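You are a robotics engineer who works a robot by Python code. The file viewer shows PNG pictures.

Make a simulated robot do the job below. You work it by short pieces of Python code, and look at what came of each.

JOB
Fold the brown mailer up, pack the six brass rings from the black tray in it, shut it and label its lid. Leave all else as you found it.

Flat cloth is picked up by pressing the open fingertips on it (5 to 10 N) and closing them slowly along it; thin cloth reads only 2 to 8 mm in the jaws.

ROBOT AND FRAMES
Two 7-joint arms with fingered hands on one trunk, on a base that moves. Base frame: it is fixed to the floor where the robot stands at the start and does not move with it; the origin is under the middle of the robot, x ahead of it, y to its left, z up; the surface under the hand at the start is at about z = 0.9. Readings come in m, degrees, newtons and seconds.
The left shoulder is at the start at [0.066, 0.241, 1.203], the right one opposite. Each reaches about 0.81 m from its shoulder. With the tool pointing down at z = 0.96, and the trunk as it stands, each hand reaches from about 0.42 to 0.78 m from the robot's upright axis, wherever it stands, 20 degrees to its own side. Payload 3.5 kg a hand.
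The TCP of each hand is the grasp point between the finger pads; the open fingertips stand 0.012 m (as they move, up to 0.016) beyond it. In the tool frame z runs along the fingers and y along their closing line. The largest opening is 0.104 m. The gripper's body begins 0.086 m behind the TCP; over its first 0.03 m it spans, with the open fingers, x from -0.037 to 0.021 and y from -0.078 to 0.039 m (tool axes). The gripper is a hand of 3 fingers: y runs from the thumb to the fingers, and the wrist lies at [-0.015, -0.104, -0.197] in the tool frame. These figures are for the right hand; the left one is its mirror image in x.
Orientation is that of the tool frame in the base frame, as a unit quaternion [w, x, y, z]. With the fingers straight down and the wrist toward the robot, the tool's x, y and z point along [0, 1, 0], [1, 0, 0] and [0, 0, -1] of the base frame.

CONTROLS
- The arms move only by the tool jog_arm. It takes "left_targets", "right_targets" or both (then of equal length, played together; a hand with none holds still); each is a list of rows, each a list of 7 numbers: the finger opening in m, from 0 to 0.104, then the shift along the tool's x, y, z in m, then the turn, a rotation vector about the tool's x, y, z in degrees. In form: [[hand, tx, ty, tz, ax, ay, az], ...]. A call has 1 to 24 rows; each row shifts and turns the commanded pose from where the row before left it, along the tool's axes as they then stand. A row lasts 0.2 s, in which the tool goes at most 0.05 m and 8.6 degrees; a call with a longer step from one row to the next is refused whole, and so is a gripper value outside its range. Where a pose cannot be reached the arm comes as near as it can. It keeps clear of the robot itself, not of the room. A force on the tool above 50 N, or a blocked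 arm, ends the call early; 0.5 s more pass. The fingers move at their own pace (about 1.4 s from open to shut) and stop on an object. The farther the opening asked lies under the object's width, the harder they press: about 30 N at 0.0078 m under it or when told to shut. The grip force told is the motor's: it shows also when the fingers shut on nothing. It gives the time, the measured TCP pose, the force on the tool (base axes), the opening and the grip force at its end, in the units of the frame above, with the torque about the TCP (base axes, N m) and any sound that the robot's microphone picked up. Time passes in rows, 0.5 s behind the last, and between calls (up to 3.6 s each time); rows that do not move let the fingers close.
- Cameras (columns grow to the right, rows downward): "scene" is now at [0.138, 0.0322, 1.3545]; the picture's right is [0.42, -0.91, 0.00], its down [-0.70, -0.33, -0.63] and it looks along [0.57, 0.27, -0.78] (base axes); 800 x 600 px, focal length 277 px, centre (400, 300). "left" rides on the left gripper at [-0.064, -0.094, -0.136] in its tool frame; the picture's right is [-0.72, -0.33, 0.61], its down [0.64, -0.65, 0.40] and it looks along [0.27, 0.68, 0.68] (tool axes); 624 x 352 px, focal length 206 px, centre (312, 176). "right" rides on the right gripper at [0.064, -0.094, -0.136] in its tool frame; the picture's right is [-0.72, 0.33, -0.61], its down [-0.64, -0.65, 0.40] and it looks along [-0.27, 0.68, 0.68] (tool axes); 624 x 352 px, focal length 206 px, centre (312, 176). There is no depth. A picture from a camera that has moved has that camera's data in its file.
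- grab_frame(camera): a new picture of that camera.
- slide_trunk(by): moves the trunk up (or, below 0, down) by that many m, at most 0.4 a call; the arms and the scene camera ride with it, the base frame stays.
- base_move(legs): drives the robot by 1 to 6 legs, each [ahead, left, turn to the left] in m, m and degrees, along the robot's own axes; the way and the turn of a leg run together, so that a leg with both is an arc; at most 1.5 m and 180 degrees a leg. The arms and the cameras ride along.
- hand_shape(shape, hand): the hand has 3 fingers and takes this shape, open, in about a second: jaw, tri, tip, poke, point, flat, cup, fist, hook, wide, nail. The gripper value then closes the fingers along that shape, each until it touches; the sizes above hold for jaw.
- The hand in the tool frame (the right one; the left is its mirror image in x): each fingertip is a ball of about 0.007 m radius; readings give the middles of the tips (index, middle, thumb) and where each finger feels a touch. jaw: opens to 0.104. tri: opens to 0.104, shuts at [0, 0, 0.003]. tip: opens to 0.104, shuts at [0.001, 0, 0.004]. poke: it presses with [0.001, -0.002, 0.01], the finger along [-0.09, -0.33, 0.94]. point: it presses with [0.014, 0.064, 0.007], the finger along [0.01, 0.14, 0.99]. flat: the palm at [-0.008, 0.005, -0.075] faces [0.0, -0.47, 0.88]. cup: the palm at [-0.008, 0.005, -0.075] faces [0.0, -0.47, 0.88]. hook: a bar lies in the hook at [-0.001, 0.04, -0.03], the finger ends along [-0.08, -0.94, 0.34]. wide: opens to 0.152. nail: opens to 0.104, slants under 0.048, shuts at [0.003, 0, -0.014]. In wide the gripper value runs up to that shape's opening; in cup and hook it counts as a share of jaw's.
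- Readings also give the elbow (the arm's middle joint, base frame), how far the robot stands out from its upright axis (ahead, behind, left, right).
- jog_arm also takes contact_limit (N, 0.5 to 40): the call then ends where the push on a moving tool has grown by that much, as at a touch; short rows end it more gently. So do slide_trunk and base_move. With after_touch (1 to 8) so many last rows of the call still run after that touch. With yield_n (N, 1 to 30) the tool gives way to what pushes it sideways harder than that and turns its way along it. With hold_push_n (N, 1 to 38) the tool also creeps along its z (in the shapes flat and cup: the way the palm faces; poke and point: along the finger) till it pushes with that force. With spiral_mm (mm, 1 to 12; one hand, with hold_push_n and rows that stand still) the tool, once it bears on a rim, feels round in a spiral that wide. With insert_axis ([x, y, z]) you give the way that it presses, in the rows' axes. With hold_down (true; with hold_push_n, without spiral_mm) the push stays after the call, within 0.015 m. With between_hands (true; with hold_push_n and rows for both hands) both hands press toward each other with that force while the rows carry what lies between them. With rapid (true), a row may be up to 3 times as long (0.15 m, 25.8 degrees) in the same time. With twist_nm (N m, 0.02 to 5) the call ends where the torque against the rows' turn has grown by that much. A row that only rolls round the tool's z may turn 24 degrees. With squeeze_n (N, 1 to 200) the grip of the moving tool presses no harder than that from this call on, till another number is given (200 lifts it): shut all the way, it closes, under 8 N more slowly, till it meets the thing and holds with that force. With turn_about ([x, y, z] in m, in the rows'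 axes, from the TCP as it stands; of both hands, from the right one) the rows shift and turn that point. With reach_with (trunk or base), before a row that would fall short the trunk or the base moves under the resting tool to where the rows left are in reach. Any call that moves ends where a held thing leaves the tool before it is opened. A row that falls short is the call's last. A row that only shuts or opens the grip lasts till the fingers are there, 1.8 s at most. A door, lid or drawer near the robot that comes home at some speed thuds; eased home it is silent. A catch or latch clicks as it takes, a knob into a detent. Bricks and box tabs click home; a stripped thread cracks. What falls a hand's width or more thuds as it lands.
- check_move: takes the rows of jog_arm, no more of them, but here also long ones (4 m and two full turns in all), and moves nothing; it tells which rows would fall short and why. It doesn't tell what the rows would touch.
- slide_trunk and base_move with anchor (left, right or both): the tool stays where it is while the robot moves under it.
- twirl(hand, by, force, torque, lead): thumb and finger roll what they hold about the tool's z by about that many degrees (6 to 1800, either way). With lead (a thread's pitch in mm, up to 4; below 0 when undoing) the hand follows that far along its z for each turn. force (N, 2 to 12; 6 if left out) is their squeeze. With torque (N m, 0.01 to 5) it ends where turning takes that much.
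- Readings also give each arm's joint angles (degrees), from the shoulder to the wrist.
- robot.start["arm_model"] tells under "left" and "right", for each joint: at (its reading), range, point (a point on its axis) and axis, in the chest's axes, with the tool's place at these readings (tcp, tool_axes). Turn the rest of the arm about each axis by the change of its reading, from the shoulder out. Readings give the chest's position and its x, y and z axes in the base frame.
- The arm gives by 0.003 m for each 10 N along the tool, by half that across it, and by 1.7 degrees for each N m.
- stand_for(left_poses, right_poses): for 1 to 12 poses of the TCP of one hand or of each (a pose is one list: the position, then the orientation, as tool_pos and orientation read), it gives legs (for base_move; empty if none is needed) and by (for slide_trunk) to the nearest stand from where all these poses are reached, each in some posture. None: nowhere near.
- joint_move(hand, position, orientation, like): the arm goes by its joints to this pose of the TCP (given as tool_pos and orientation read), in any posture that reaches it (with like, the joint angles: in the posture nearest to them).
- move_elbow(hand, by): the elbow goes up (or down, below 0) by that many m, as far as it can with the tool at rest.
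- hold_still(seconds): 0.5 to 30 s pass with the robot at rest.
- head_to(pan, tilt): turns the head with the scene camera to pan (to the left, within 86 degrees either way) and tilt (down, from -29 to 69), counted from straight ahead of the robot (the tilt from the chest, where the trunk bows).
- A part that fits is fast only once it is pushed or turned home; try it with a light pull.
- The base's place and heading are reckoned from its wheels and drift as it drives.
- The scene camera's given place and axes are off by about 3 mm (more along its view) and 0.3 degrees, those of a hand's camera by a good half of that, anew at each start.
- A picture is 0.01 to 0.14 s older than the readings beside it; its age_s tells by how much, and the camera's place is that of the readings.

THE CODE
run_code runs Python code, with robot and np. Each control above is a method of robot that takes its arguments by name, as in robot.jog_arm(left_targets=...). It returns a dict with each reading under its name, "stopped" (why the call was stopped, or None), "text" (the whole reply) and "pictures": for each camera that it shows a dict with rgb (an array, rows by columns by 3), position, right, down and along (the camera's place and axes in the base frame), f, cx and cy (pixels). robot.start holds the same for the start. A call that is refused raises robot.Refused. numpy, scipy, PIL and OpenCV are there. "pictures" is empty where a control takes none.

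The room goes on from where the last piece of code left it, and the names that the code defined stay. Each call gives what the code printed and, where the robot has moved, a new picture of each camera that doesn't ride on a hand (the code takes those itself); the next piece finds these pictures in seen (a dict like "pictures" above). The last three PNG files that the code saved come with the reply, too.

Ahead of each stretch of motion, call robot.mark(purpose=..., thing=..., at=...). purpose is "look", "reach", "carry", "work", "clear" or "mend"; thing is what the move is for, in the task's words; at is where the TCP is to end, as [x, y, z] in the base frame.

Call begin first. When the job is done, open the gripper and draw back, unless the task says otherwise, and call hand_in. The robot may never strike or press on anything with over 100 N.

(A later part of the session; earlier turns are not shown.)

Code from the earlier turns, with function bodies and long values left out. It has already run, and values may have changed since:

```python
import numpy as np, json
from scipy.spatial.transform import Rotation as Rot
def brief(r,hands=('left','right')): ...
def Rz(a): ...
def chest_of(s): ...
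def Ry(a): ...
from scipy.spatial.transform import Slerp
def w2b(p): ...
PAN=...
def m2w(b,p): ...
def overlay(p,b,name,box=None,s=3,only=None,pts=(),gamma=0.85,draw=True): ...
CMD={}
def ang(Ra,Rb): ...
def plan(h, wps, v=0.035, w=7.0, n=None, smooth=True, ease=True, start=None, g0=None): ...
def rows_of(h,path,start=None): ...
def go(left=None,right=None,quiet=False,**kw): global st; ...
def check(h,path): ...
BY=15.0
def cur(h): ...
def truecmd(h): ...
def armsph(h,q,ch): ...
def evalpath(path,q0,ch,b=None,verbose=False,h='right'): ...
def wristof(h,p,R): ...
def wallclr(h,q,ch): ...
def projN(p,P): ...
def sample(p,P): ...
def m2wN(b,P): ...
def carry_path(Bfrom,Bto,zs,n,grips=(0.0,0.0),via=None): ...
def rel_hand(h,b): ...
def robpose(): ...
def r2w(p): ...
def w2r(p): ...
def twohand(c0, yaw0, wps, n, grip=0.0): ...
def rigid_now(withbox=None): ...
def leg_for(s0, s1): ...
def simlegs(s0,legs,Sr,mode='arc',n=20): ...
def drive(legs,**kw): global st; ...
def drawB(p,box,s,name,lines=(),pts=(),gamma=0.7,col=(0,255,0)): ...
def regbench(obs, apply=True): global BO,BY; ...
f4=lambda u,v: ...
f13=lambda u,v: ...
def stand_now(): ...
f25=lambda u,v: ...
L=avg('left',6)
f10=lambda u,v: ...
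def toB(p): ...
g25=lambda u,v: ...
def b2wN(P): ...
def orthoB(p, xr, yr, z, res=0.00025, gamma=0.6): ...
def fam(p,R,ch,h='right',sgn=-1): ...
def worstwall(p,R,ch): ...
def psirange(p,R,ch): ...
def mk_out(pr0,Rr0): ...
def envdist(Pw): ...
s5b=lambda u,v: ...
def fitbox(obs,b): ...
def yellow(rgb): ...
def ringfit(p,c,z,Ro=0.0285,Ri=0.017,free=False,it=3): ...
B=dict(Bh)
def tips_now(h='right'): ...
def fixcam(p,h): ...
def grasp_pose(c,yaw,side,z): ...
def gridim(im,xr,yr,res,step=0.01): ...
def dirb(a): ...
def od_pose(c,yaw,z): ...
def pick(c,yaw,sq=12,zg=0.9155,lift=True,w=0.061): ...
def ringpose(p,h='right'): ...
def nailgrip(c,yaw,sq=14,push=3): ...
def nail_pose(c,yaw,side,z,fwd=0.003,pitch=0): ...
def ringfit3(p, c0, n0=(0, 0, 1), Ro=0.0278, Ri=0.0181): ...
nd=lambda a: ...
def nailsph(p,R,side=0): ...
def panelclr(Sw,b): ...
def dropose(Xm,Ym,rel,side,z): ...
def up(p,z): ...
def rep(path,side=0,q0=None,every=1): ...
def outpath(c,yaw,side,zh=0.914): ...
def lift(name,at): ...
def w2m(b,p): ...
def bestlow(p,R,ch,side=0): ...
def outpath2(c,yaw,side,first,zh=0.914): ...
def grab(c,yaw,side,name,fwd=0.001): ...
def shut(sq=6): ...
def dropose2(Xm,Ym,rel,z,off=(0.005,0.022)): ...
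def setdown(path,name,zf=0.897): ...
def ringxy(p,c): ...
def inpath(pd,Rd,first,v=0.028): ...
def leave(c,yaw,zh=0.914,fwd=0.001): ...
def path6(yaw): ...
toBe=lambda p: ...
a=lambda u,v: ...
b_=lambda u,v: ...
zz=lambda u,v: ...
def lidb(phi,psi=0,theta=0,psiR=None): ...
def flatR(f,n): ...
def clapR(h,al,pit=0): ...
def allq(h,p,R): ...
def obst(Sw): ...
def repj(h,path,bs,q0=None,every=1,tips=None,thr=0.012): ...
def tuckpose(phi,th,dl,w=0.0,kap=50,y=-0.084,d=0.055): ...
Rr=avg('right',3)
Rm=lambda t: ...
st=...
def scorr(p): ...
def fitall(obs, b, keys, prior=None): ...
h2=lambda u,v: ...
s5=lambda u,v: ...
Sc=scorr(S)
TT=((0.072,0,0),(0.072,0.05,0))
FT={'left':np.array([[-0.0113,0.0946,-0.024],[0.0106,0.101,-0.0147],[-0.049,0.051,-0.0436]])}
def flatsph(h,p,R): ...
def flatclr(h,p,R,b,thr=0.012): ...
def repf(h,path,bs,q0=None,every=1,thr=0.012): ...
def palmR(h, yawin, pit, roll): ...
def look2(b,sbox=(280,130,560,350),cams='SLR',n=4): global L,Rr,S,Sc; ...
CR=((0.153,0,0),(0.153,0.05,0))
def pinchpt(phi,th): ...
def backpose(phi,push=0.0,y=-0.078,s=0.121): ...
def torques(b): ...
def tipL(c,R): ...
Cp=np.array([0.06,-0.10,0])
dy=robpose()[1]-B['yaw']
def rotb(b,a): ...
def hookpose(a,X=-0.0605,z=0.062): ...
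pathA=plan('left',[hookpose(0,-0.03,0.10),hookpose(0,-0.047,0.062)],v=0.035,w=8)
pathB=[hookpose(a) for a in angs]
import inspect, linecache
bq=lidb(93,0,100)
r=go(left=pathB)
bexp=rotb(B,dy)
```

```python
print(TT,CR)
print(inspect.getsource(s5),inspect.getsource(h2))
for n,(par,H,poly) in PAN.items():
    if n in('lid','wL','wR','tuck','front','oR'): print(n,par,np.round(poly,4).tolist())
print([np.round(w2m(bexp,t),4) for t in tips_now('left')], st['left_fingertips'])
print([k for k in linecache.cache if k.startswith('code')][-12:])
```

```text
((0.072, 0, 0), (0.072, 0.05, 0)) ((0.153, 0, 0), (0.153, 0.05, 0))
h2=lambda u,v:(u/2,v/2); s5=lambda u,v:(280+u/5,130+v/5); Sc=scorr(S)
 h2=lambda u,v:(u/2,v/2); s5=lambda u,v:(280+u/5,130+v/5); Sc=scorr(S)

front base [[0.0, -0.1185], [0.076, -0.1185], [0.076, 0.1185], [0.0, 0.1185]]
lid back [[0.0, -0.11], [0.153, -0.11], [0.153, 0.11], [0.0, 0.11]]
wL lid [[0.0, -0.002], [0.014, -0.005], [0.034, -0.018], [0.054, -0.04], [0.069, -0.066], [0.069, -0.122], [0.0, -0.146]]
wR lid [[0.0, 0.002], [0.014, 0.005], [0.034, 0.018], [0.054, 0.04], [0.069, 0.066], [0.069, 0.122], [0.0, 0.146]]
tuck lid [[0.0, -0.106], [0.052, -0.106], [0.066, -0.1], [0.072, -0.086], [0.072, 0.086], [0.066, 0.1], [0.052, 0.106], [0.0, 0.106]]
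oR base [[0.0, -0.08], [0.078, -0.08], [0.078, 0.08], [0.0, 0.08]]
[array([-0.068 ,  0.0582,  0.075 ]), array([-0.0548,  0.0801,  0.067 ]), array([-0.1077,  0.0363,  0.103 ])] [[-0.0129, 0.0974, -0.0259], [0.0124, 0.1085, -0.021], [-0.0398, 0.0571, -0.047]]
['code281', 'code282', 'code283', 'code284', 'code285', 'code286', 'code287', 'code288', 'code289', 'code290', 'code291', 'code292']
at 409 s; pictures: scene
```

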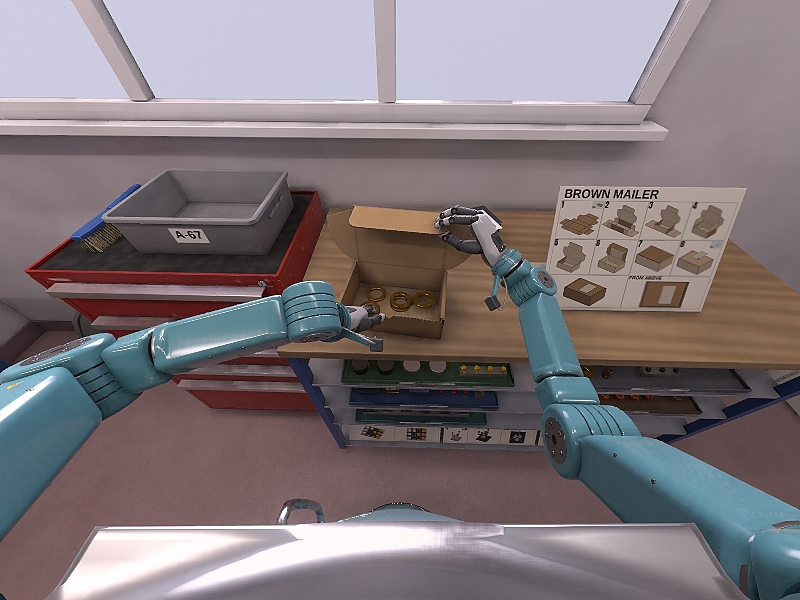

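```python
obs=[(Sc,s5(806,1043),'m',(-0.0794,-0.1229,0)),(Sc,s5(820,947),'m',(-0.0794,-0.1229,0.081)),(Sc,s5(232,437),'wL',(0.069,-0.122,0)),(Sc,s5(370,377),'lid',(0.153,0.11,0)),
 (Sc,s5(398,765),'m',(0.0766,0.113,0.0028)),(Sc,s5(450,490),'tuck',TT),(Sc,s5(760,521),'tuck',TT),(Sc,s5(600,395),'lid',CR),
 (L,h2(841,152),'m',(-0.0794,-0.1229,0)),(L,h2(826,30),'m',(-0.0794,-0.1229,0.081)),(L,h2(198,157),'wL',(0.069,-0.122,0)),(L,h2(620,343),'m',((-0.0794,0,0),(-0.0794,0.1,0))),
 (Rr,h2(856,588),'wR',(0.069,0.122,0)),(Rr,h2(436,433),'lid',(0.153,0.11,0))]
bq=fitall(obs,dict(lidb(93,0,100),x=bexp['x'],y=bexp['y'],yaw=bexp['yaw']-7),['x','y','yaw','lid','tuck'])
print(bq['yaw']-bexp['yaw'], w2r(m2w(bq,[0,0,0])), np.round(w2b(m2w(bq,[0,0,0])),3))
print([np.round(w2m(bq,t),4) for t in tips_now('left')])
p,R=cur('left'); print([np.round(w2m(bq,p+R@np.array(t)),4) for t in st['left_touch'] if t])
overlay(Sc,bq,'o0.png',(280,130,560,350),5); overlay(L,bq,'o1.png',s=2); overlay(Rr,bq,'o2.png',s=2)
```

```text
res [-2.8  2.3 -1.5  0.8 -0.1 -1.4 -0.9  0.6  0.  -0.2 -0.   0.   1.3  2.6
  0.1 -0.3 -5.1 -1.6 -0.6 -2.1 -0.8  0.7  1.2 -0.7]
shift [ 7.8 12.9] dyaw -2.96 phi 96.4 {'tuck': 100.2}
-9.961044338560773 [0.58358081 0.00850903 0.9       ] [ 0.129 -0.285  0.9  ]
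[array([-0.0841,  0.0324,  0.075 ]), array([-0.0749,  0.0562,  0.067 ]), array([-0.1194,  0.0039,  0.103 ])]
[array([-0.0839,  0.0351,  0.0794]), array([-0.0832,  0.0588,  0.08  ])]
at 409 s; pictures: scene, o0.png, o1.png, o2.png
```

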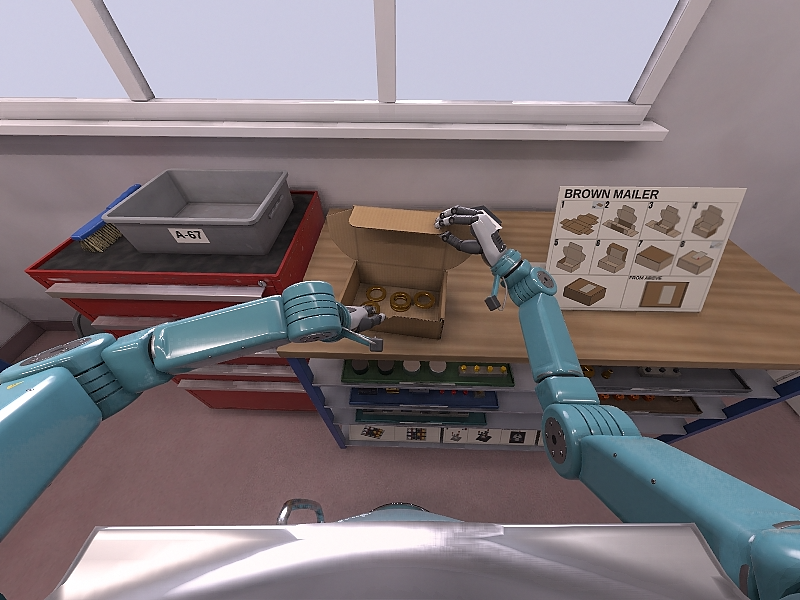

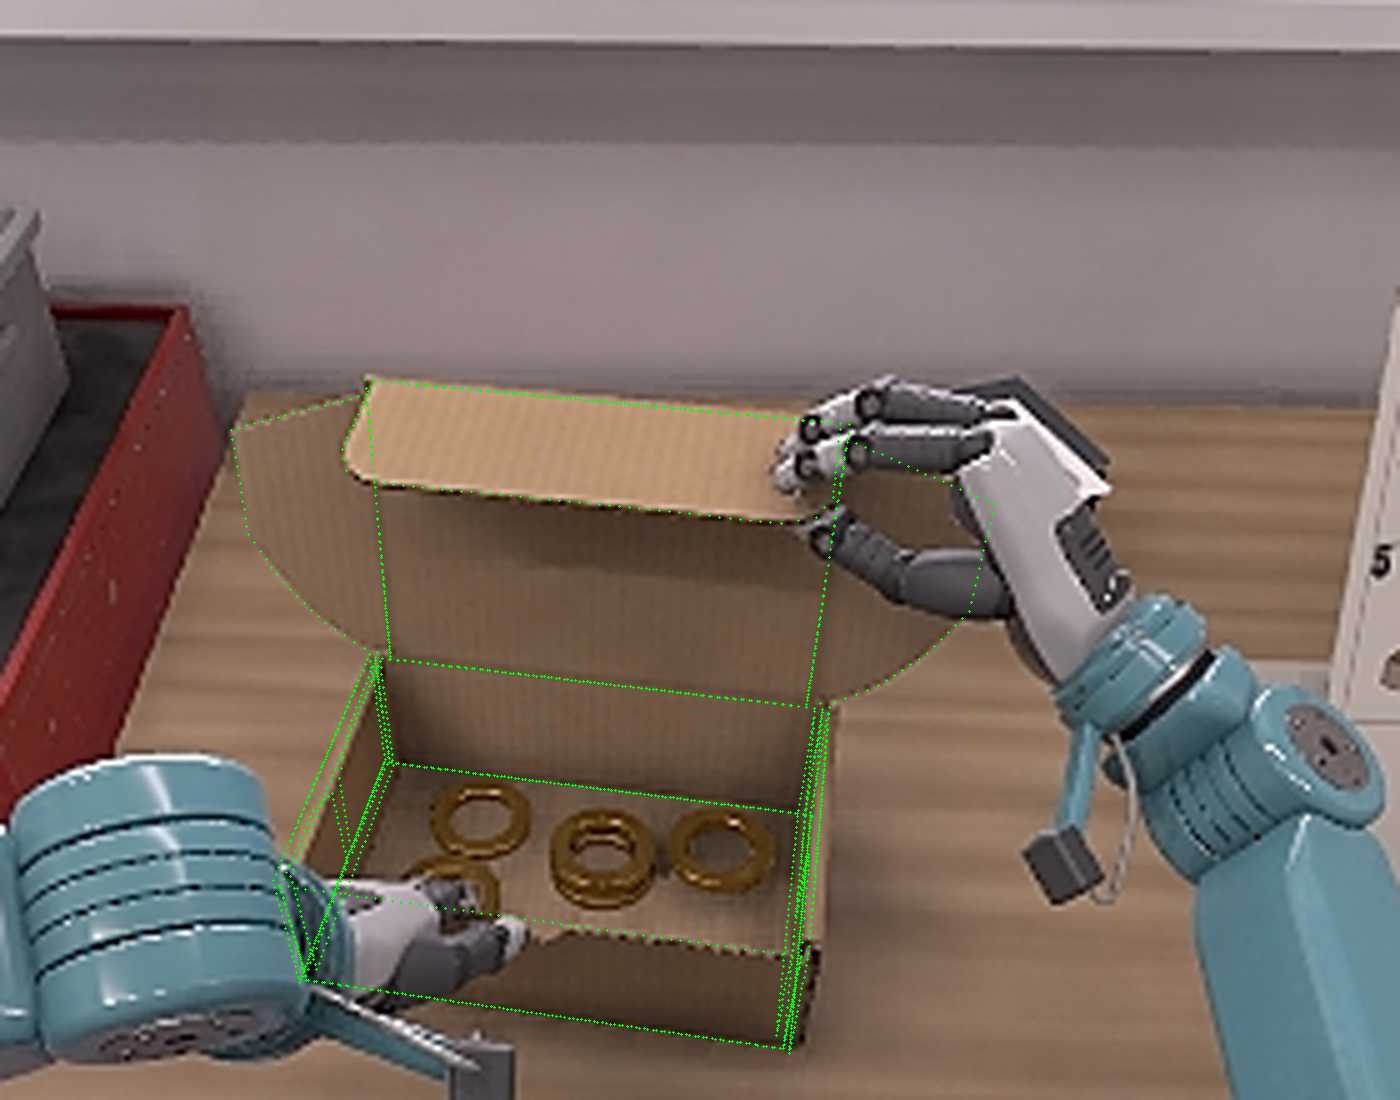

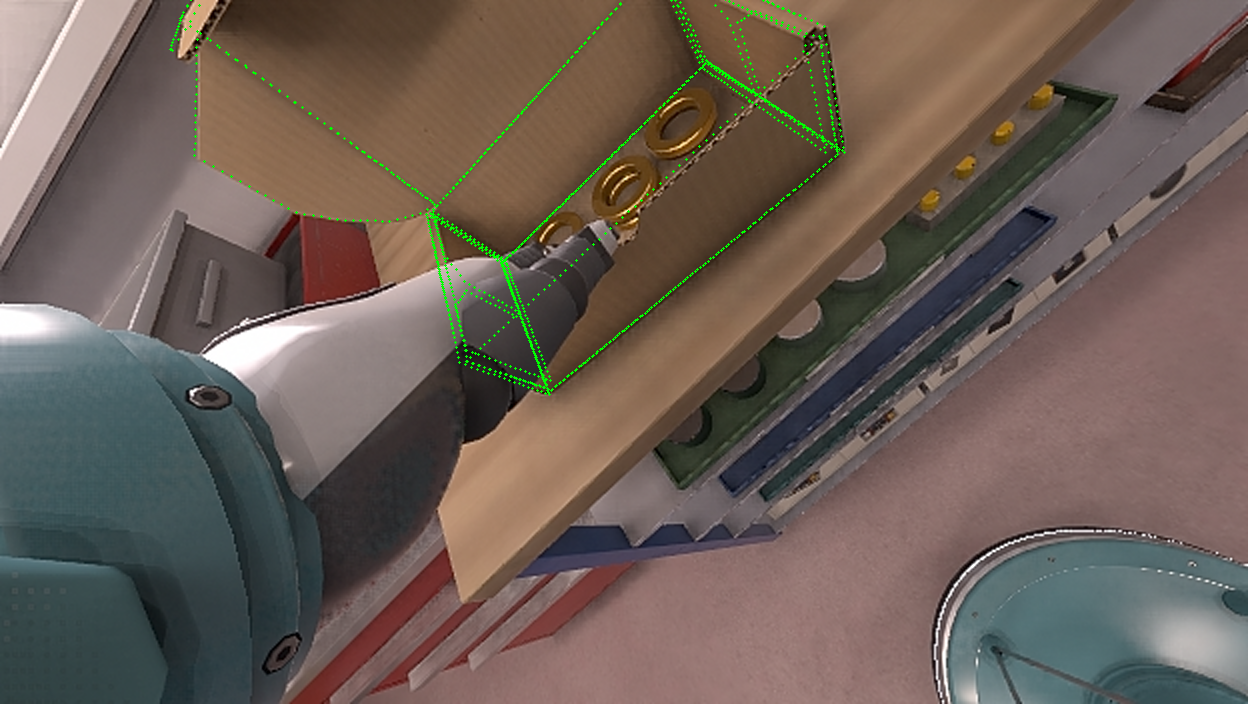

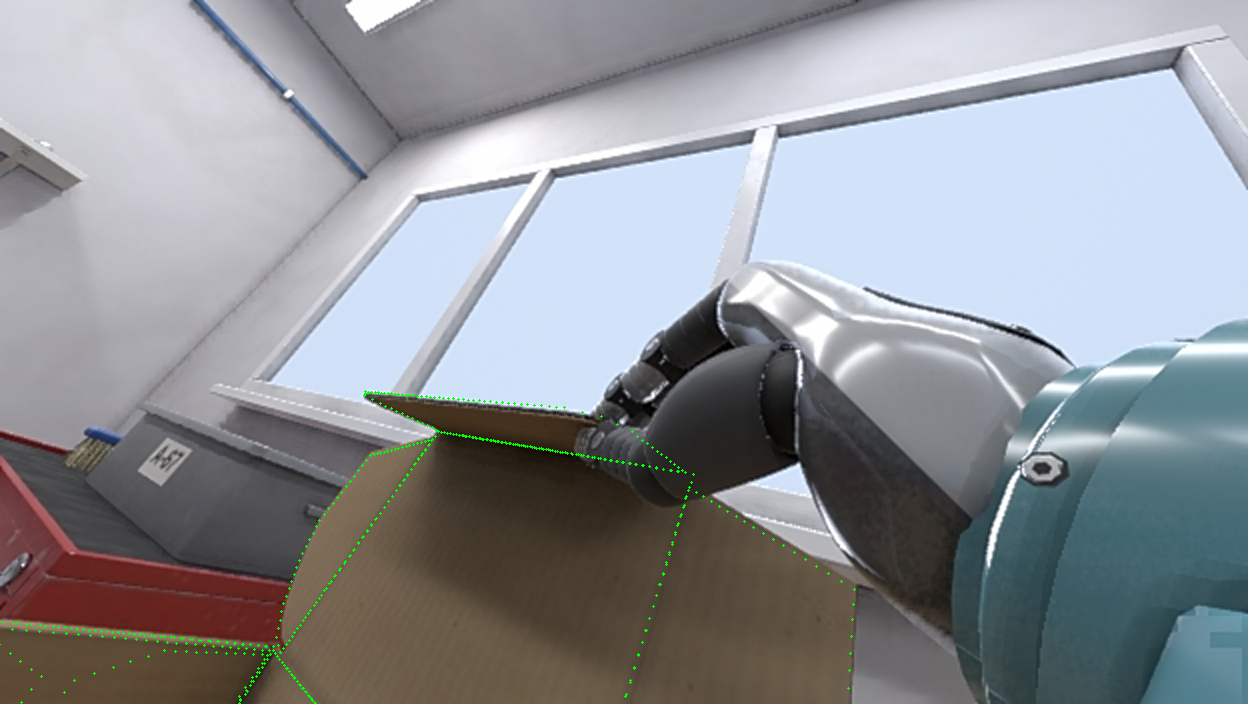

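```python
B=dict(B,x=bq['x'],y=bq['y'],yaw=bq['yaw']); RB=Rz(B['yaw']); ch=chest_of(st)
tipf={'right':np.array([-0.005,0.106,-0.019]),'left':np.array([0.005,0.106,-0.019])}
for h,sg in (('right',-1),('left',1)):
    for nm,tip,al in [('start',(0.10,sg*0.168,0.185),28),('mid',(0.03,sg*0.119,0.17),20),('end',(-0.022,sg*0.119,0.10),20)]:
        R=clapR(h,al); p=m2w(B,tip)-R@tipf[h]
        print(h,nm,np.round(w2m(B,p),3),{k:round(v,3) for k,v in obst(flatsph(h,p,R)[0]).items() if v<0.08})
        for x in allq(h,p,R):
            o=obst(armsph(h,np.array(x[1],float),ch)); k=min(o,key=o.get); print('   ',x,k,round(o[k],3))
```

```text
right start [-0.006 -0.149  0.19 ] {}
    (-18, [22, -9, 23, 92, 68, -68, 17], 14) bench 0.146
    (-18, [22, -9, 23, 92, -112, 68, -163], 9) bench 0.146
    (0, [18, 3, 10, 92, 78, -55, 21], 26) bench 0.143
    (0, [18, 3, 10, 92, -102, 55, -159], 13) bench 0.143
    (18, [17, 16, -3, 92, 89, -42, 23], 39) bench 0.142
    (18, [17, 16, -3, 92, -91, 42, -157], 15) bench 0.142
    (36, [20, 28, -17, 92, 103, -29, 20], 51) bench 0.146
    (36, [20, 28, -17, 92, -77, 29, -160], 12) bench 0.146
    (54, [26, 39, -33, 92, 130, -17, 5], 34) bench 0.145
    (72, [38, 48, -55, 92, 14, 12, 131], 41) bench 0.143
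    (90, [56, 53, -82, 92, -117, -21, -87], 47) bench 0.143
    (90, [56, 53, -82, 92, 63, 21, 93], 52) bench 0.143
    (108, [76, 52, -111, 92, -97, -34, -96], 36) bench 0.142
    (108, [76, 52, -111, 92, 83, 34, 84], 36) bench 0.142
    (126, [92, 45, -136, 92, -85, -47, -96], 11) bench 0.143
    (126, [92, 45, -136, 92, 95, 47, 84], 11) bench 0.143
right mid [-0.072 -0.085  0.175] {}
    (-18, [3, -14, 7, 109, 61, -49, 21], 9) bench 0.163
    (-18, [3, -14, 7, 109, -119, 49, -159], 9) bench 0.163
    (0, [2, 0, -4, 109, 63, -35, 32], 23) bench 0.161
    (0, [2, 0, -4, 109, -117, 35, -148], 23) bench 0.161
    (18, [5, 14, -16, 109, 59, -22, 47], 35) bench 0.162
    (18, [5, 14, -16, 109, -121, 22, -133], 35) bench 0.162
    (36, [10, 27, -29, 109, 31, -11, 86], 35) bench 0.161
    (36, [10, 27, -29, 109, -149, 11, -94], 15) bench 0.161
    (54, [21, 38, -45, 109, 139, 12, -11], 25) bench 0.164
    (72, [36, 46, -67, 109, -61, -24, -160], 12) bench 0.162
    (72, [36, 46, -67, 109, 119, 24, 20], 35) bench 0.162
    (90, [57, 48, -94, 109, -63, -38, -146], 26) bench 0.162
    (90, [57, 48, -94, 109, 117, 38, 34], 35) bench 0.162
    (108, [76, 44, -119, 109, -60, -51, -136], 28) bench 0.161
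    (108, [76, 44, -119, 109, 120, 51, 44], 28) bench 0.161
right end [-0.124 -0.085  0.105] {'bench': 0.077}
    (-18, [-8, -13, 5, 105, 77, -43, 2], 10) bench 0.152
    (0, [-8, 1, -7, 105, 84, -28, 7], 24) bench 0.153
    (18, [-5, 14, -19, 105, 93, -14, 8], 37) bench 0.153
    (36, [1, 27, -33, 105, -143, -2, -106], 21) bench 0.154
    (36, [1, 27, -33, 105, 37, 2, 74], 39) bench 0.154
    (54, [12, 37, -50, 105, -91, -16, -148], 24) bench 0.153
    (54, [12, 37, -50, 105, 89, 16, 32], 39) bench 0.153
    (72, [28, 44, -72, 105, -82, -31, -146], 26) bench 0.152
    (72, [28, 44, -72, 105, 98, 31, 34], 39) bench 0.152
    (90, [47, 45, -97, 105, -76, -46, -141], 31) bench 0.152
    (90, [47, 45, -97, 105, 104, 46, 39], 39) bench 0.152
    (108, [65, 41, -121, 105, -69, -60, -136], 26) bench 0.152
    (108, [65, 41, -121, 105, 111, 60, 44], 26) bench 0.152
left start [-0.006  0.149  0.19 ] {'chest': 0.037}
    (-126, [83, -3, 130, 45, -30, -99, -36], 16) chest 0.06
    (-126, [83, -3, 130, 45, 150, 99, 144], 14) chest 0.06
    (-108, [77, -7, 113, 45, -12, -101, -30], 14) chest 0.056
    (-90, [70, -8, 95, 45, 6, -102, -22], 13) chest 0.054
    (-72, [64, -8, 77, 45, 24, -100, -15], 15) chest 0.059
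    (-54, [58, -5, 60, 45, 41, -96, -9], 18) chest 0.06
    (-36, [53, -1, 43, 45, 58, -91, -5], 22) chest 0.061
    (-18, [49, 4, 26, 45, 75, -84, -2], 27) chest 0.059
    (0, [47, 10, 10, 45, 91, -77, -1], 33) chest 0.058
    (18, [47, 17, -7, 45, 108, -70, -2], 40) chest 0.06
    (36, [49, 23, -24, 45, 126, -64, -6], 38) chest 0.061
    (54, [53, 29, -43, 45, 145, -59, -11], 19) chest 0.061
    (72, [59, 33, -63, 45, -14, 56, 161], 11) chest 0.059
    (90, [66, 35, -84, 45, 7, 55, 152], 20) chest 0.055
    (108, [74, 34, -105, 45, -152, -58, -36], 12) chest 0.055
    (108, [74, 34, -105, 45, 28, 58, 144], 28) chest 0.055
    (126, [81, 31, -126, 45, -132, -62, -42], 21) chest 0.054
    (126, [81, 31, -126, 45, 48, 62, 138], 21) chest 0.054
left mid [-0.072  0.085  0.175] {}
    (-18, [23, -8, 22, 86, 72, -77, 12], 15) chest 0.116
    (0, [20, 3, 9, 86, 84, -65, 15], 26) chest 0.116
    (18, [20, 15, -5, 86, 97, -52, 14], 38) chest 0.116
    (36, [22, 27, -19, 86, 113, -40, 10], 50) chest 0.117
    (54, [29, 37, -37, 86, 136, -29, -3], 28) chest 0.116
    (72, [40, 45, -58, 86, -7, 23, 151], 21) chest 0.116
    (90, [57, 49, -83, 86, -147, -26, -59], 17) chest 0.115
    (90, [57, 49, -83, 86, 33, 26, 121], 51) chest 0.115
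    (108, [75, 48, -110, 86, -120, -36, -76], 37) chest 0.116
    (108, [75, 48, -110, 86, 60, 36, 104], 37) chest 0.116
    (126, [89, 41, -134, 86, -102, -48, -83], 13) chest 0.115
    (126, [89, 41, -134, 86, 78, 48, 97], 13) chest 0.115
left end [-0.124  0.085  0.105] {'bench': 0.066}
    (-18, [14, -9, 26, 85, 77, -79, 1], 14) bench 0.091
    (0, [10, 2, 12, 85, 90, -67, 2], 25) bench 0.091
    (18, [9, 14, -2, 85, 104, -54, 1], 37) bench 0.091
    (36, [11, 25, -16, 85, 121, -42, -6], 43) bench 0.09
    (54, [17, 36, -33, 85, 145, -33, -20], 19) bench 0.091
    (54, [17, 36, -33, 85, -35, 33, 160], 12) bench 0.091
    (72, [27, 44, -53, 85, -2, 29, 137], 35) bench 0.09
    (90, [43, 49, -79, 85, -149, -32, -67], 15) bench 0.09
    (90, [43, 49, -79, 85, 31, 32, 113], 59) bench 0.09
    (108, [61, 49, -106, 85, -123, -41, -82], 41) bench 0.091
    (108, [61, 49, -106, 85, 57, 41, 98], 41) bench 0.091
    (126, [76, 43, -130, 85, -106, -52, -90], 17) bench 0.09
    (126, [76, 43, -130, 85, 74, 52, 90], 17) bench 0.09
at 409 s; pictures: none, as the robot has not moved
```

```python
pr,Rr0=CMD['right']; piv=cur('right')[0].copy()
pl,Rl=CMD['left']; tip0=pl+Rl@FT['left'][1]
da=9.0; N=6; pR=[];pL=[]
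for i in range(1,N+1):
    t=(i/N); a=da*t; ts=min(1,t*2)
    pR.append((piv+Rz(a)@(pr-piv)+[0,0,0.002*ts],Rz(a)@Rr0,0.0))
    c=np.r_[piv[:2],0]
    tip=c+Rz(a*0.85)@(tip0-c)+RB@np.array([0.002,0,-0.003])*ts
    R=Rz(a*0.3)@RB@Ry(8*ts)@RB.T@Rl
    pL.append((tip-R@FT['left'][1],R,0.104))
def rotp(b,a):
    c=np.r_[piv[:2],0.9]; o=c+Rz(a)@(m2w(b,[0,0,0])-c); return dict(b,x=o[0],y=o[1],yaw=b['yaw']+a)
bs=[rotp(bq,da*i/N) for i in range(1,N+1)]
repf('left',pL,bs); repj('right',pR,bs); check('left',pL); check('right',pR)
print(w2r(m2w(bs[-1],[0,0,0])),w2b(m2w(bs[-1],[0,0,0])))
```

```text
0 [-0.086  0.052  0.061] [59, 31, -74, 116, 39, -88, 69] 26 ['fing-front:-7'] bench 0.269
1 [-0.088  0.049  0.06 ] [60, 30, -74, 114, 43, -90, 69] 25 ['fing-front:-8'] bench 0.273
2 [-0.09   0.046  0.059] [61, 29, -74, 113, 46, -91, 69] 23 ['fing-front:-8'] bench 0.275
3 [-0.094  0.043  0.059] [61, 28, -75, 113, 46, -92, 70] 23 ['fing-front:-7'] bench 0.275
4 [-0.096  0.039  0.059] [61, 28, -75, 113, 46, -92, 71] 22 ['fing-front:-7'] bench 0.274
5 [-0.099  0.036  0.059] [61, 27, -75, 114, 45, -93, 73] 22 ['fing-front:-6'] bench 0.274
0 [ 0.052 -0.089  0.218] [35, 4, 0, 64, 117, -54, -88] 26 ['fing-tuck:-9', 'thumb-tuck:9']
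1 [ 0.052 -0.089  0.219] [36, 4, 1, 62, 117, -56, -88] 26 ['fing-tuck:-9', 'thumb-tuck:9']
2 [ 0.052 -0.089  0.219] [37, 4, 1, 60, 117, -58, -88] 26 ['fing-tuck:-8', 'thumb-tuck:8']
3 [ 0.052 -0.089  0.219] [39, 4, 1, 58, 118, -60, -88] 27 ['fing-tuck:-8', 'thumb-tuck:8']
4 [ 0.052 -0.089  0.219] [40, 4, 1, 55, 118, -62, -88] 27 ['fing-tuck:-8', 'thumb-tuck:8']
5 [ 0.052 -0.089  0.219] [42, 5, 1, 53, 118, -64, -89] 27 ['fing-tuck:-8', 'thumb-tuck:8']
(0.102, 'card') 27
check left every row is in reach
left fingertips at the last pose, as now bent (base frame): [[0.354, 0.136, 0.972], [0.357, 0.161, 0.963], [0.33, 0.102, 1.005]]
check right every row is in reach
right fingertips at the last pose, as now bent (base frame): [[0.515, 0.066, 1.125], [0.53, 0.068, 1.128], [0.513, 0.061, 1.114]]
[0.56862426 0.00207731 0.9       ] [ 0.11465324 -0.29131949  0.9       ]
at 409 s; pictures: scene
```

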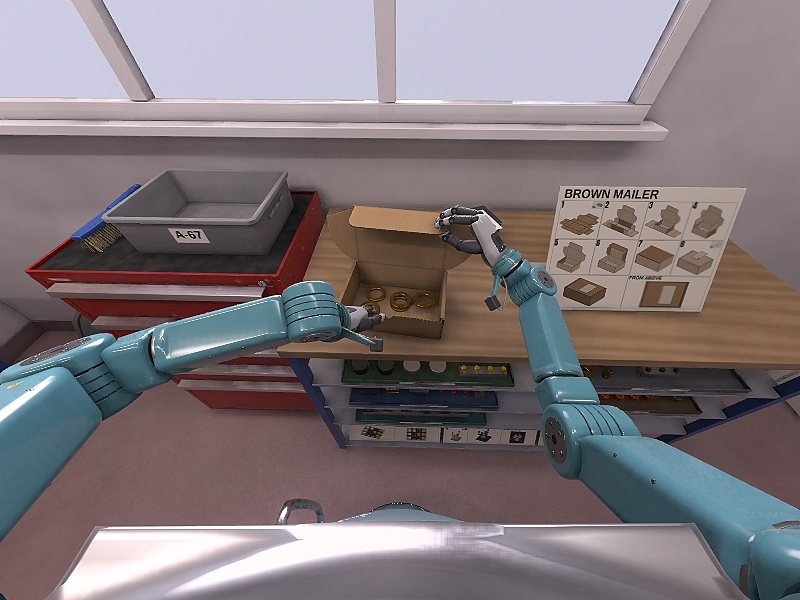

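```python
robot.mark(purpose='mend',thing='brown mailer',at=[float(x) for x in pL[-1][0]])
r=go(left=pL,right=pR,contact_limit=6)
look2(bs[-1])
```

```text
t 411.1 stopped stopped in row 6 (right hand): the force on the tool changed by as much as was asked; the commanded pose now lies on the row's line, as far along as the tool got
  left [0.2593, 0.1277, 0.9814] [-0.077, 0.605, 0.783, -0.121] F [2.3, 1.5, 0.1] w 0.0963 gf 0.1 q [59.2, 26.7, -72.2, 113.9, 42.7, -94.9, 71.7] elb [0.051, 0.3626, 1.1545]
  right [0.5152, 0.0612, 1.1369] [-0.026, 0.088, 0.767, 0.635] F [0.1, -0.1, 8.0] w 0.0001 gf 23.7 q [41.7, 4.5, 0.8, 54.6, 119.9, -64.8, -89.5] elb [0.2306, -0.2266, 1.0858]
   left_touch : [[-0.0135, 0.086, -0.0238], None, None]
   right_touch : [[0.008, 0.0031, 0.0059], [-0.0139, 0.0053, 0.0072], [0.0076, -0.0007, 0.0004]]
   left joints allow a turn about the tool's z of : [210.0, -120.0]
   right joints allow a turn about the tool's z of : [40.0, -30.0]
   stops so far : 1, the hardest at 50 N
   stopped in row 6 (right hand) : the force on the tool changed by as much as was asked; the commanded pose now lies on the row's line, as far along as the tool got
   err mm left [0. 0. 0.] 0.0
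   err mm right [0. 0. 0.] 0.0
at 411 s; pictures: scene, o0.png, o1.png, o2.png
```

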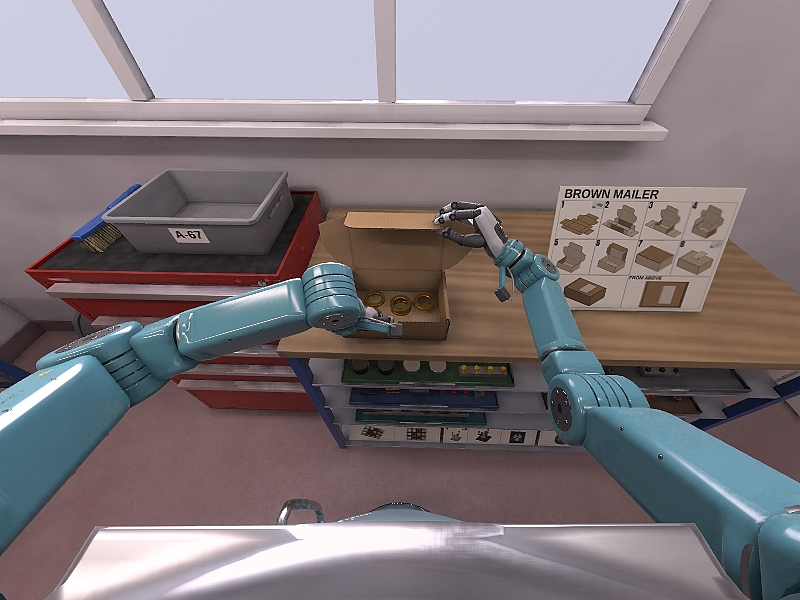

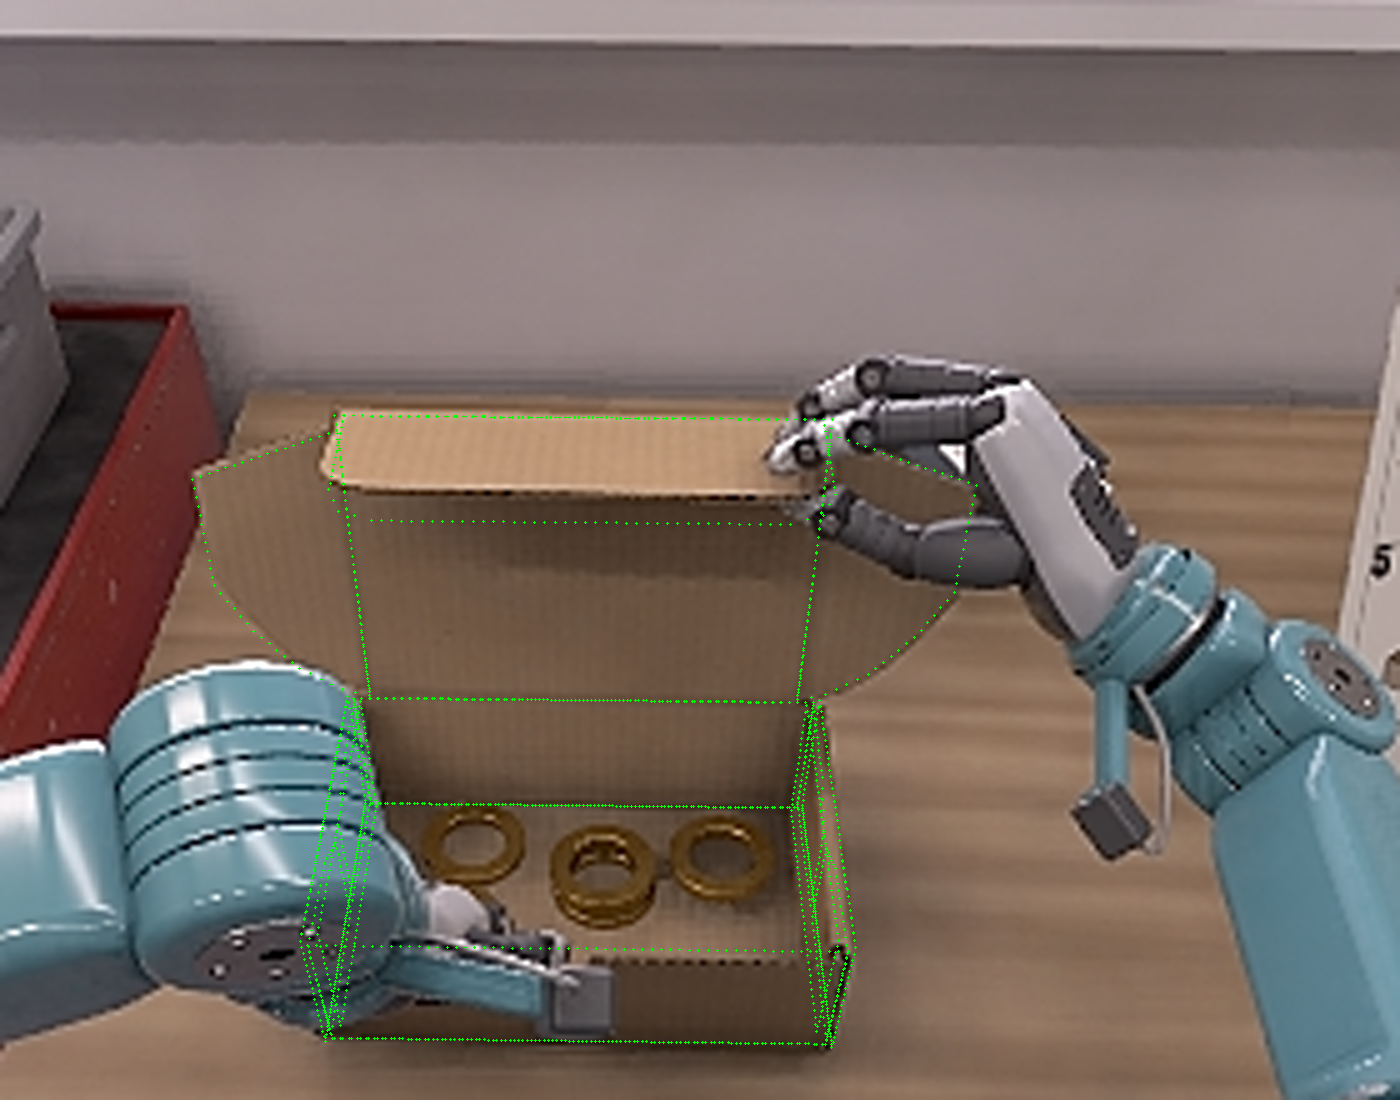

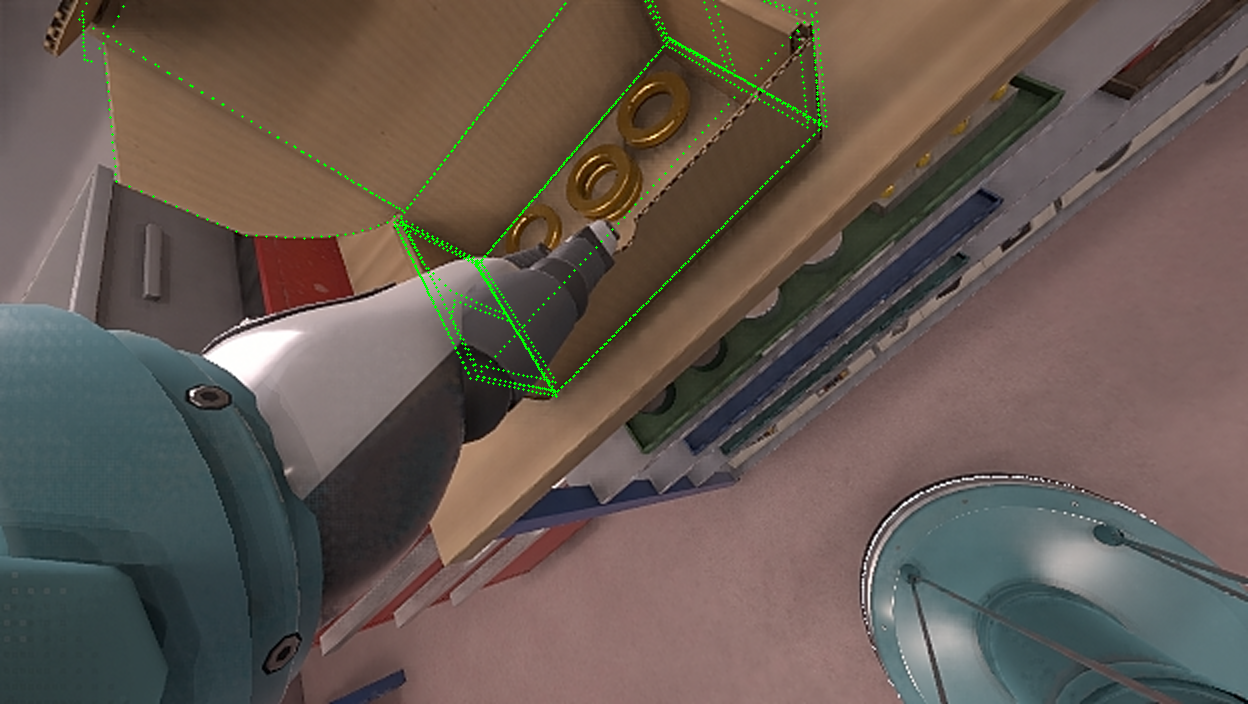

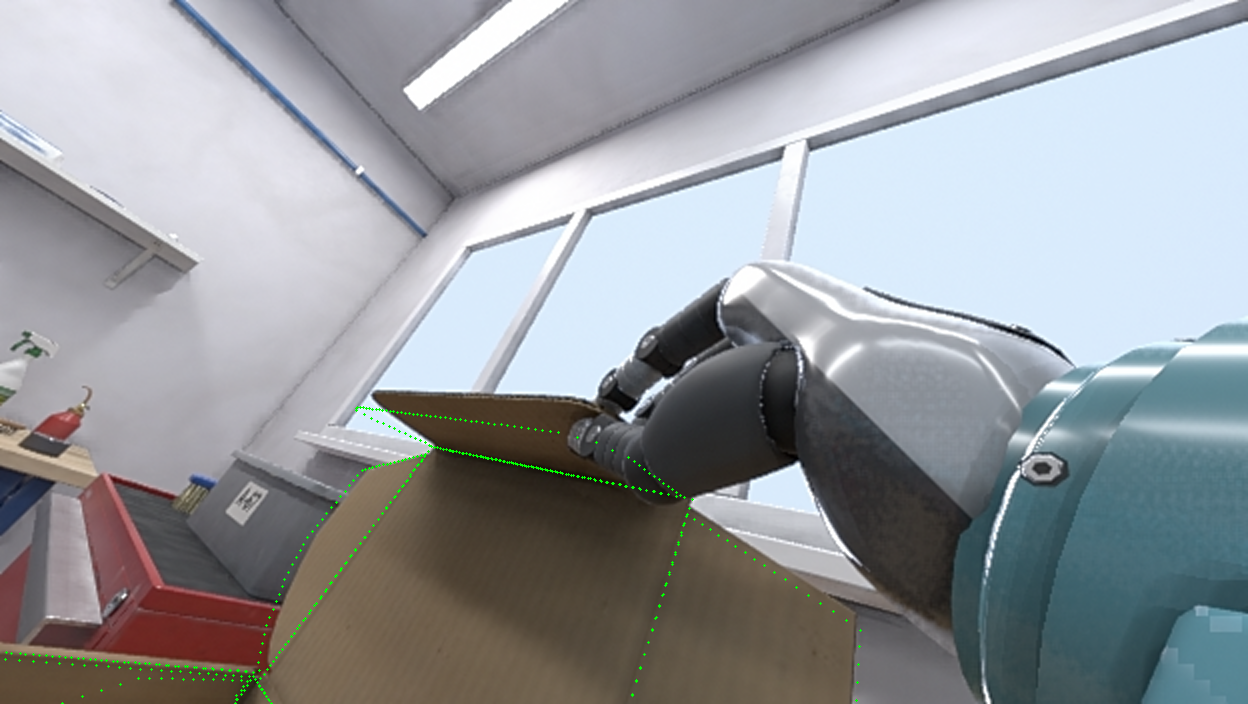

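```python
print(truecmd('left'),truecmd('right'))
obs=[(Sc,s5(832,1047),'m',(-0.0794,-0.1229,0)),(Sc,s5(850,950),'m',(-0.0794,-0.1229,0.081)),(Sc,s5(192,476),'wL',(0.069,-0.122,0)),(Sc,s5(334,411),'lid',(0.153,0.11,0)),
 (Sc,s5(450,490),'tuck',TT),(Sc,s5(740,497),'tuck',TT),(Sc,s5(600,417),'lid',CR),(Sc,s5(500,1043),'m',((-0.0794,0,0),(-0.0794,0.1,0))),(Sc,s5(750,1046),'m',((-0.0794,0,0),(-0.0794,0.1,0))),
 (L,h2(822,138),'m',(-0.0794,-0.1229,0)),(L,h2(117,182),'wL',(0.069,-0.122,0)),(L,h2(620,334),'m',((-0.0794,0,0),(-0.0794,0.1,0))),
 (Rr,h2(857,612),'wR',(0.069,0.122,0)),(Rr,h2(435,449),'lid',(0.153,0.11,0)),(Rr,h2(480,394),'tuck',TT)]
bq=fitall(obs,dict(bs[-1],tuck=88),['x','y','yaw','lid','tuck'])
B=dict(B,x=bq['x'],y=bq['y'],yaw=bq['yaw']); RB=Rz(B['yaw']); ch=chest_of(st)
print(B['yaw']-BY, w2r(m2w(B,[0,0,0])), np.round(w2b(m2w(B,[0,0,0])),3))
for h in ('left','right'):
    p,R=cur(h); print(h,np.round(w2m(B,p),3),np.round(RB.T@R,2).tolist()); print([np.round(w2m(B,p+R@np.array(t)),4) for t in st[h+'_fingertips']])
torques(bq)
```

```text
[-0.0010827  -0.00271161 -0.00162251] [ 0.00172446 -0.0003961  -0.00832233]
res [-1.7  1.2 -0.5 -0.1  0.  -0.5 -0.1  0.3  0.1  0.   0.2 -0.1  0.9  1.
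 -1.5 -0.5 -1.4 -1.2 -1.1  7.3 -0.8 -0.5 -0.1]
shift [0.3 3.4] dyaw -1.4 phi 96.2 {'tuck': 89.0}
-0.8896817521307412 [0.56903567 0.00556001 0.9       ] [ 0.115 -0.288  0.9  ]
left [-0.173  0.05   0.081] [[0.04, 0.96, -0.28], [1.0, -0.05, -0.01], [-0.03, -0.28, -0.96]]
[array([-0.0776,  0.034 ,  0.0758]), array([-0.0651,  0.0563,  0.0707]), array([-0.107 ,  0.0081,  0.1113])]
right [ 0.051 -0.09   0.237] [[-0.91, 0.21, 0.36], [0.39, 0.12, 0.91], [0.15, 0.97, -0.19]]
[array([ 0.0479, -0.0831,  0.2445]), array([ 0.0686, -0.0887,  0.2416]), array([ 0.0429, -0.086 ,  0.2338])]
left pushes [-2.6 -0.7 -0.1] {'tuck': -0.434, 'lid': -0.033}
right pushes [-0.1  0.1 -8. ] {'tuck': 0.007, 'lid': -0.115}
at 411 s; pictures: scene
```

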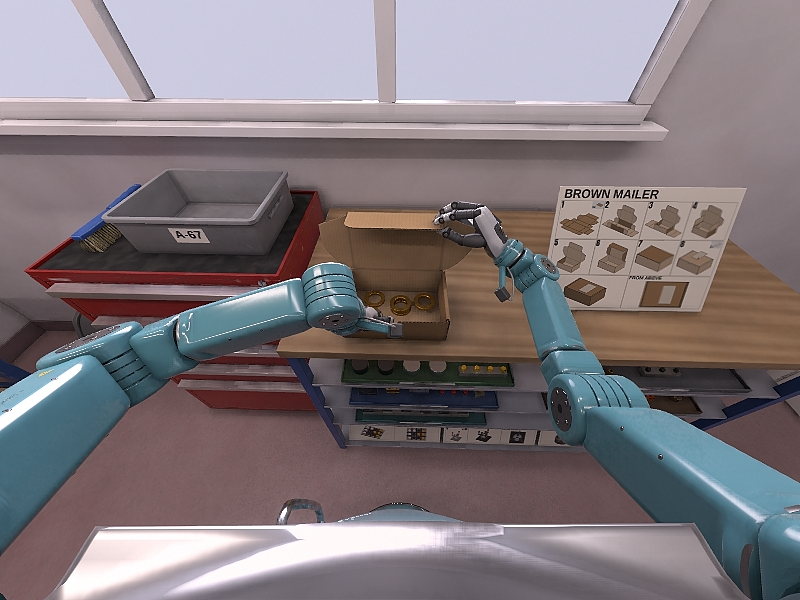

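```python
AL=20
RC={h:clapR(h,AL) for h in ('left','right')}
SG={'left':1,'right':-1}
def tipP(h,c,R=None):
    R=RC[h] if R is None else R
    return (m2w(B,c)-R@FT[h][1],R,0.104)
pre={h:tipP(h,[0.125,SG[h]*0.205,0.17]) for h in SG}
pr,Rr0=CMD['right']; pl,Rl=CMD['left']
slR=Slerp([0,1],Rot.from_matrix([Rr0,RC['right']])); slL=Slerp([0,1],Rot.from_matrix([Rl,RC['left']]))
print(ang(Rr0,RC['right']),ang(Rl,RC['left']),np.round(w2m(B,pr),3),np.round(w2m(B,pre['right'][0]),3))
rel=[(pr+RB@np.array(d),Rr0,g) for d,g in [((0,0,0.005),0.004),((0,0,0.009),0.014),((0.001,0,0.011),0.028),((0.002,0,0.013),0.042),((0.003,-0.002,0.015),0.056),((0.003,-0.006,0.016),0.07)]]
out=plan('right',[(m2w(B,[0.04,-0.135,0.247]),slR(0.04).as_matrix(),0.085),(m2w(B,[0.02,-0.18,0.23]),slR(0.35).as_matrix(),0.104),(pre['right'][0]-RB@np.array([0.015,0,0]),RC['right'],0.104)],start=rel[-1][:2],g0=0.07,v=0.035,w=8)
pR=rel+out
brest=lidb(100,0,56)
repj('right',pR,[lidb(96,0,89),lidb(96,0,84),lidb(96,0,76),lidb(96,0,68),lidb(96,0,60)]+[lidb(96,0,56)]*30,thr=0.02)
t0=w2m(B,pl+Rl@FT['left'][1])
pL=plan('left',[tipP('left',t0+[0.012,0,0.012],Rl),tipP('left',t0+[0.022,0.012,0.045],slL(0.1).as_matrix()),tipP('left',[0.01,0.17,0.16],slL(0.6).as_matrix()),tipP('left',[0.07,0.208,0.17],slL(0.9).as_matrix()),tipP('left',[0.11,0.208,0.17])],n=len(pR))
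repf('left',pL,brest,thr=0.02); check('left',pL); check('right',pR)
```

```text
81.3564928891487 91.73319625545298 [ 0.053 -0.091  0.229] [ 0.027 -0.176  0.181]
0 [ 0.053 -0.091  0.234] [42, 4, 1, 53, 120, -65, -91] 27 ['fing-tuck:-3', 'thumb-tuck:4']
1 [ 0.053 -0.091  0.238] [42, 4, 1, 54, 120, -65, -90] 27 ['fing-tuck:2', 'thumb-tuck:9']
2 [ 0.054 -0.091  0.24 ] [42, 5, 1, 54, 120, -65, -90] 27 ['fing-tuck:5', 'thumb-tuck:19']
3 [ 0.055 -0.091  0.242] [43, 5, 1, 54, 120, -65, -89] 27 ['fing-tuck:7']
4 [ 0.056 -0.093  0.244] [43, 5, 1, 54, 120, -65, -89] 27 ['fing-tuck:8']
5 [ 0.056 -0.097  0.245] [43, 5, 1, 54, 120, -65, -89] 28 ['fing-tuck:11']
6 [ 0.048 -0.117  0.246] [41, 8, 1, 58, 121, -64, -85] 30 ['fing-tuck:12']
7 [ 0.037 -0.142  0.247] [37, 11, 1, 63, 123, -63, -78] 34 []
8 [ 0.029 -0.162  0.242] [34, 14, 1, 68, 124, -60, -69] 36 []
9 [ 0.023 -0.176  0.236] [31, 16, 0, 71, 124, -56, -61] 39 []
10 [ 0.02  -0.18   0.229] [29, 18, -1, 73, 125, -52, -52] 39 []
11 [ 0.018 -0.179  0.222] [27, 19, -4, 75, 124, -48, -44] 39 []
12 [ 0.017 -0.179  0.216] [26, 21, -6, 78, 123, -44, -35] 40 []
13 [ 0.016 -0.178  0.209] [25, 23, -8, 79, 122, -40, -26] 42 []
14 [ 0.014 -0.178  0.201] [24, 25, -10, 81, 120, -37, -16] 44 ['fing-wR:13']
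15 [ 0.013 -0.177  0.193] [23, 27, -12, 82, 117, -35, -5] 46 ['fing-wR:10']
16 [ 0.012 -0.177  0.185] [23, 28, -15, 83, 115, -33, 6] 49 ['fing-wR:9']
17 [ 0.012 -0.176  0.181] [24, 30, -17, 83, 116, -32, 9] 48 ['fing-wR:9']
(0.103, 'card') 27
0 [-0.062  0.053  0.076] [61, 26, -71, 112, 44, -95, 71] 19 ['fing-front:5'] bench 0.271
1 [-0.056  0.06   0.098] [61, 30, -68, 115, 47, -92, 71] 22 [] bench 0.283
2 [-0.05   0.068  0.113] [60, 34, -65, 117, 49, -87, 72] 26 [] chest 0.29
3 [-0.043  0.079  0.123] [59, 38, -62, 118, 51, -82, 71] 25 [] chest 0.292
4 [-0.036  0.091  0.131] [56, 42, -59, 119, 53, -76, 70] 25 [] chest 0.289
5 [-0.029  0.105  0.138] [53, 46, -55, 119, 56, -69, 68] 25 [] chest 0.28
6 [-0.021  0.119  0.144] [49, 49, -51, 118, 59, -63, 66] 26 [] chest 0.267
7 [-0.014  0.133  0.149] [44, 52, -47, 116, 63, -56, 63] 27 [] chest 0.254
8 [-0.006  0.147  0.153] [40, 54, -43, 114, 68, -50, 59] 29 [] chest 0.242
9 [0.002 0.16  0.157] [36, 55, -40, 111, 74, -45, 54] 32 [] chest 0.23
10 [0.011 0.171 0.16 ] [33, 55, -37, 108, 81, -40, 48] 35 [] chest 0.217
11 [0.02  0.181 0.163] [31, 55, -36, 105, 89, -35, 41] 39 [] chest 0.204
12 [0.031 0.19  0.166] [28, 52, -32, 101, 97, -34, 33] 43 [] chest 0.188
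13 [0.043 0.198 0.168] [25, 47, -26, 96, 103, -36, 26] 47 [] chest 0.171
14 [0.057 0.204 0.169] [24, 42, -21, 91, 108, -38, 20] 52 [] chest 0.153
15 [0.073 0.209 0.17 ] [25, 37, -18, 85, 112, -40, 14] 51 [] chest 0.132
16 [0.098 0.209 0.17 ] [28, 31, -16, 77, 117, -41, 7] 47 [] chest 0.105
17 [0.11  0.208 0.17 ] [30, 28, -16, 72, 119, -43, 4] 45 [] chest 0.091
check left every row is in reach
left fingertips at the last pose, as now bent (base frame): [[0.475, 0.366, 1.093], [0.488, 0.37, 1.069], [0.432, 0.373, 1.12]]
check right every row is in reach
right fingertips at the last pose, as now bent (base frame): [[0.509, -0.029, 1.09], [0.51, -0.027, 1.069], [0.497, -0.033, 1.091]]
at 411 s; pictures: scene
```

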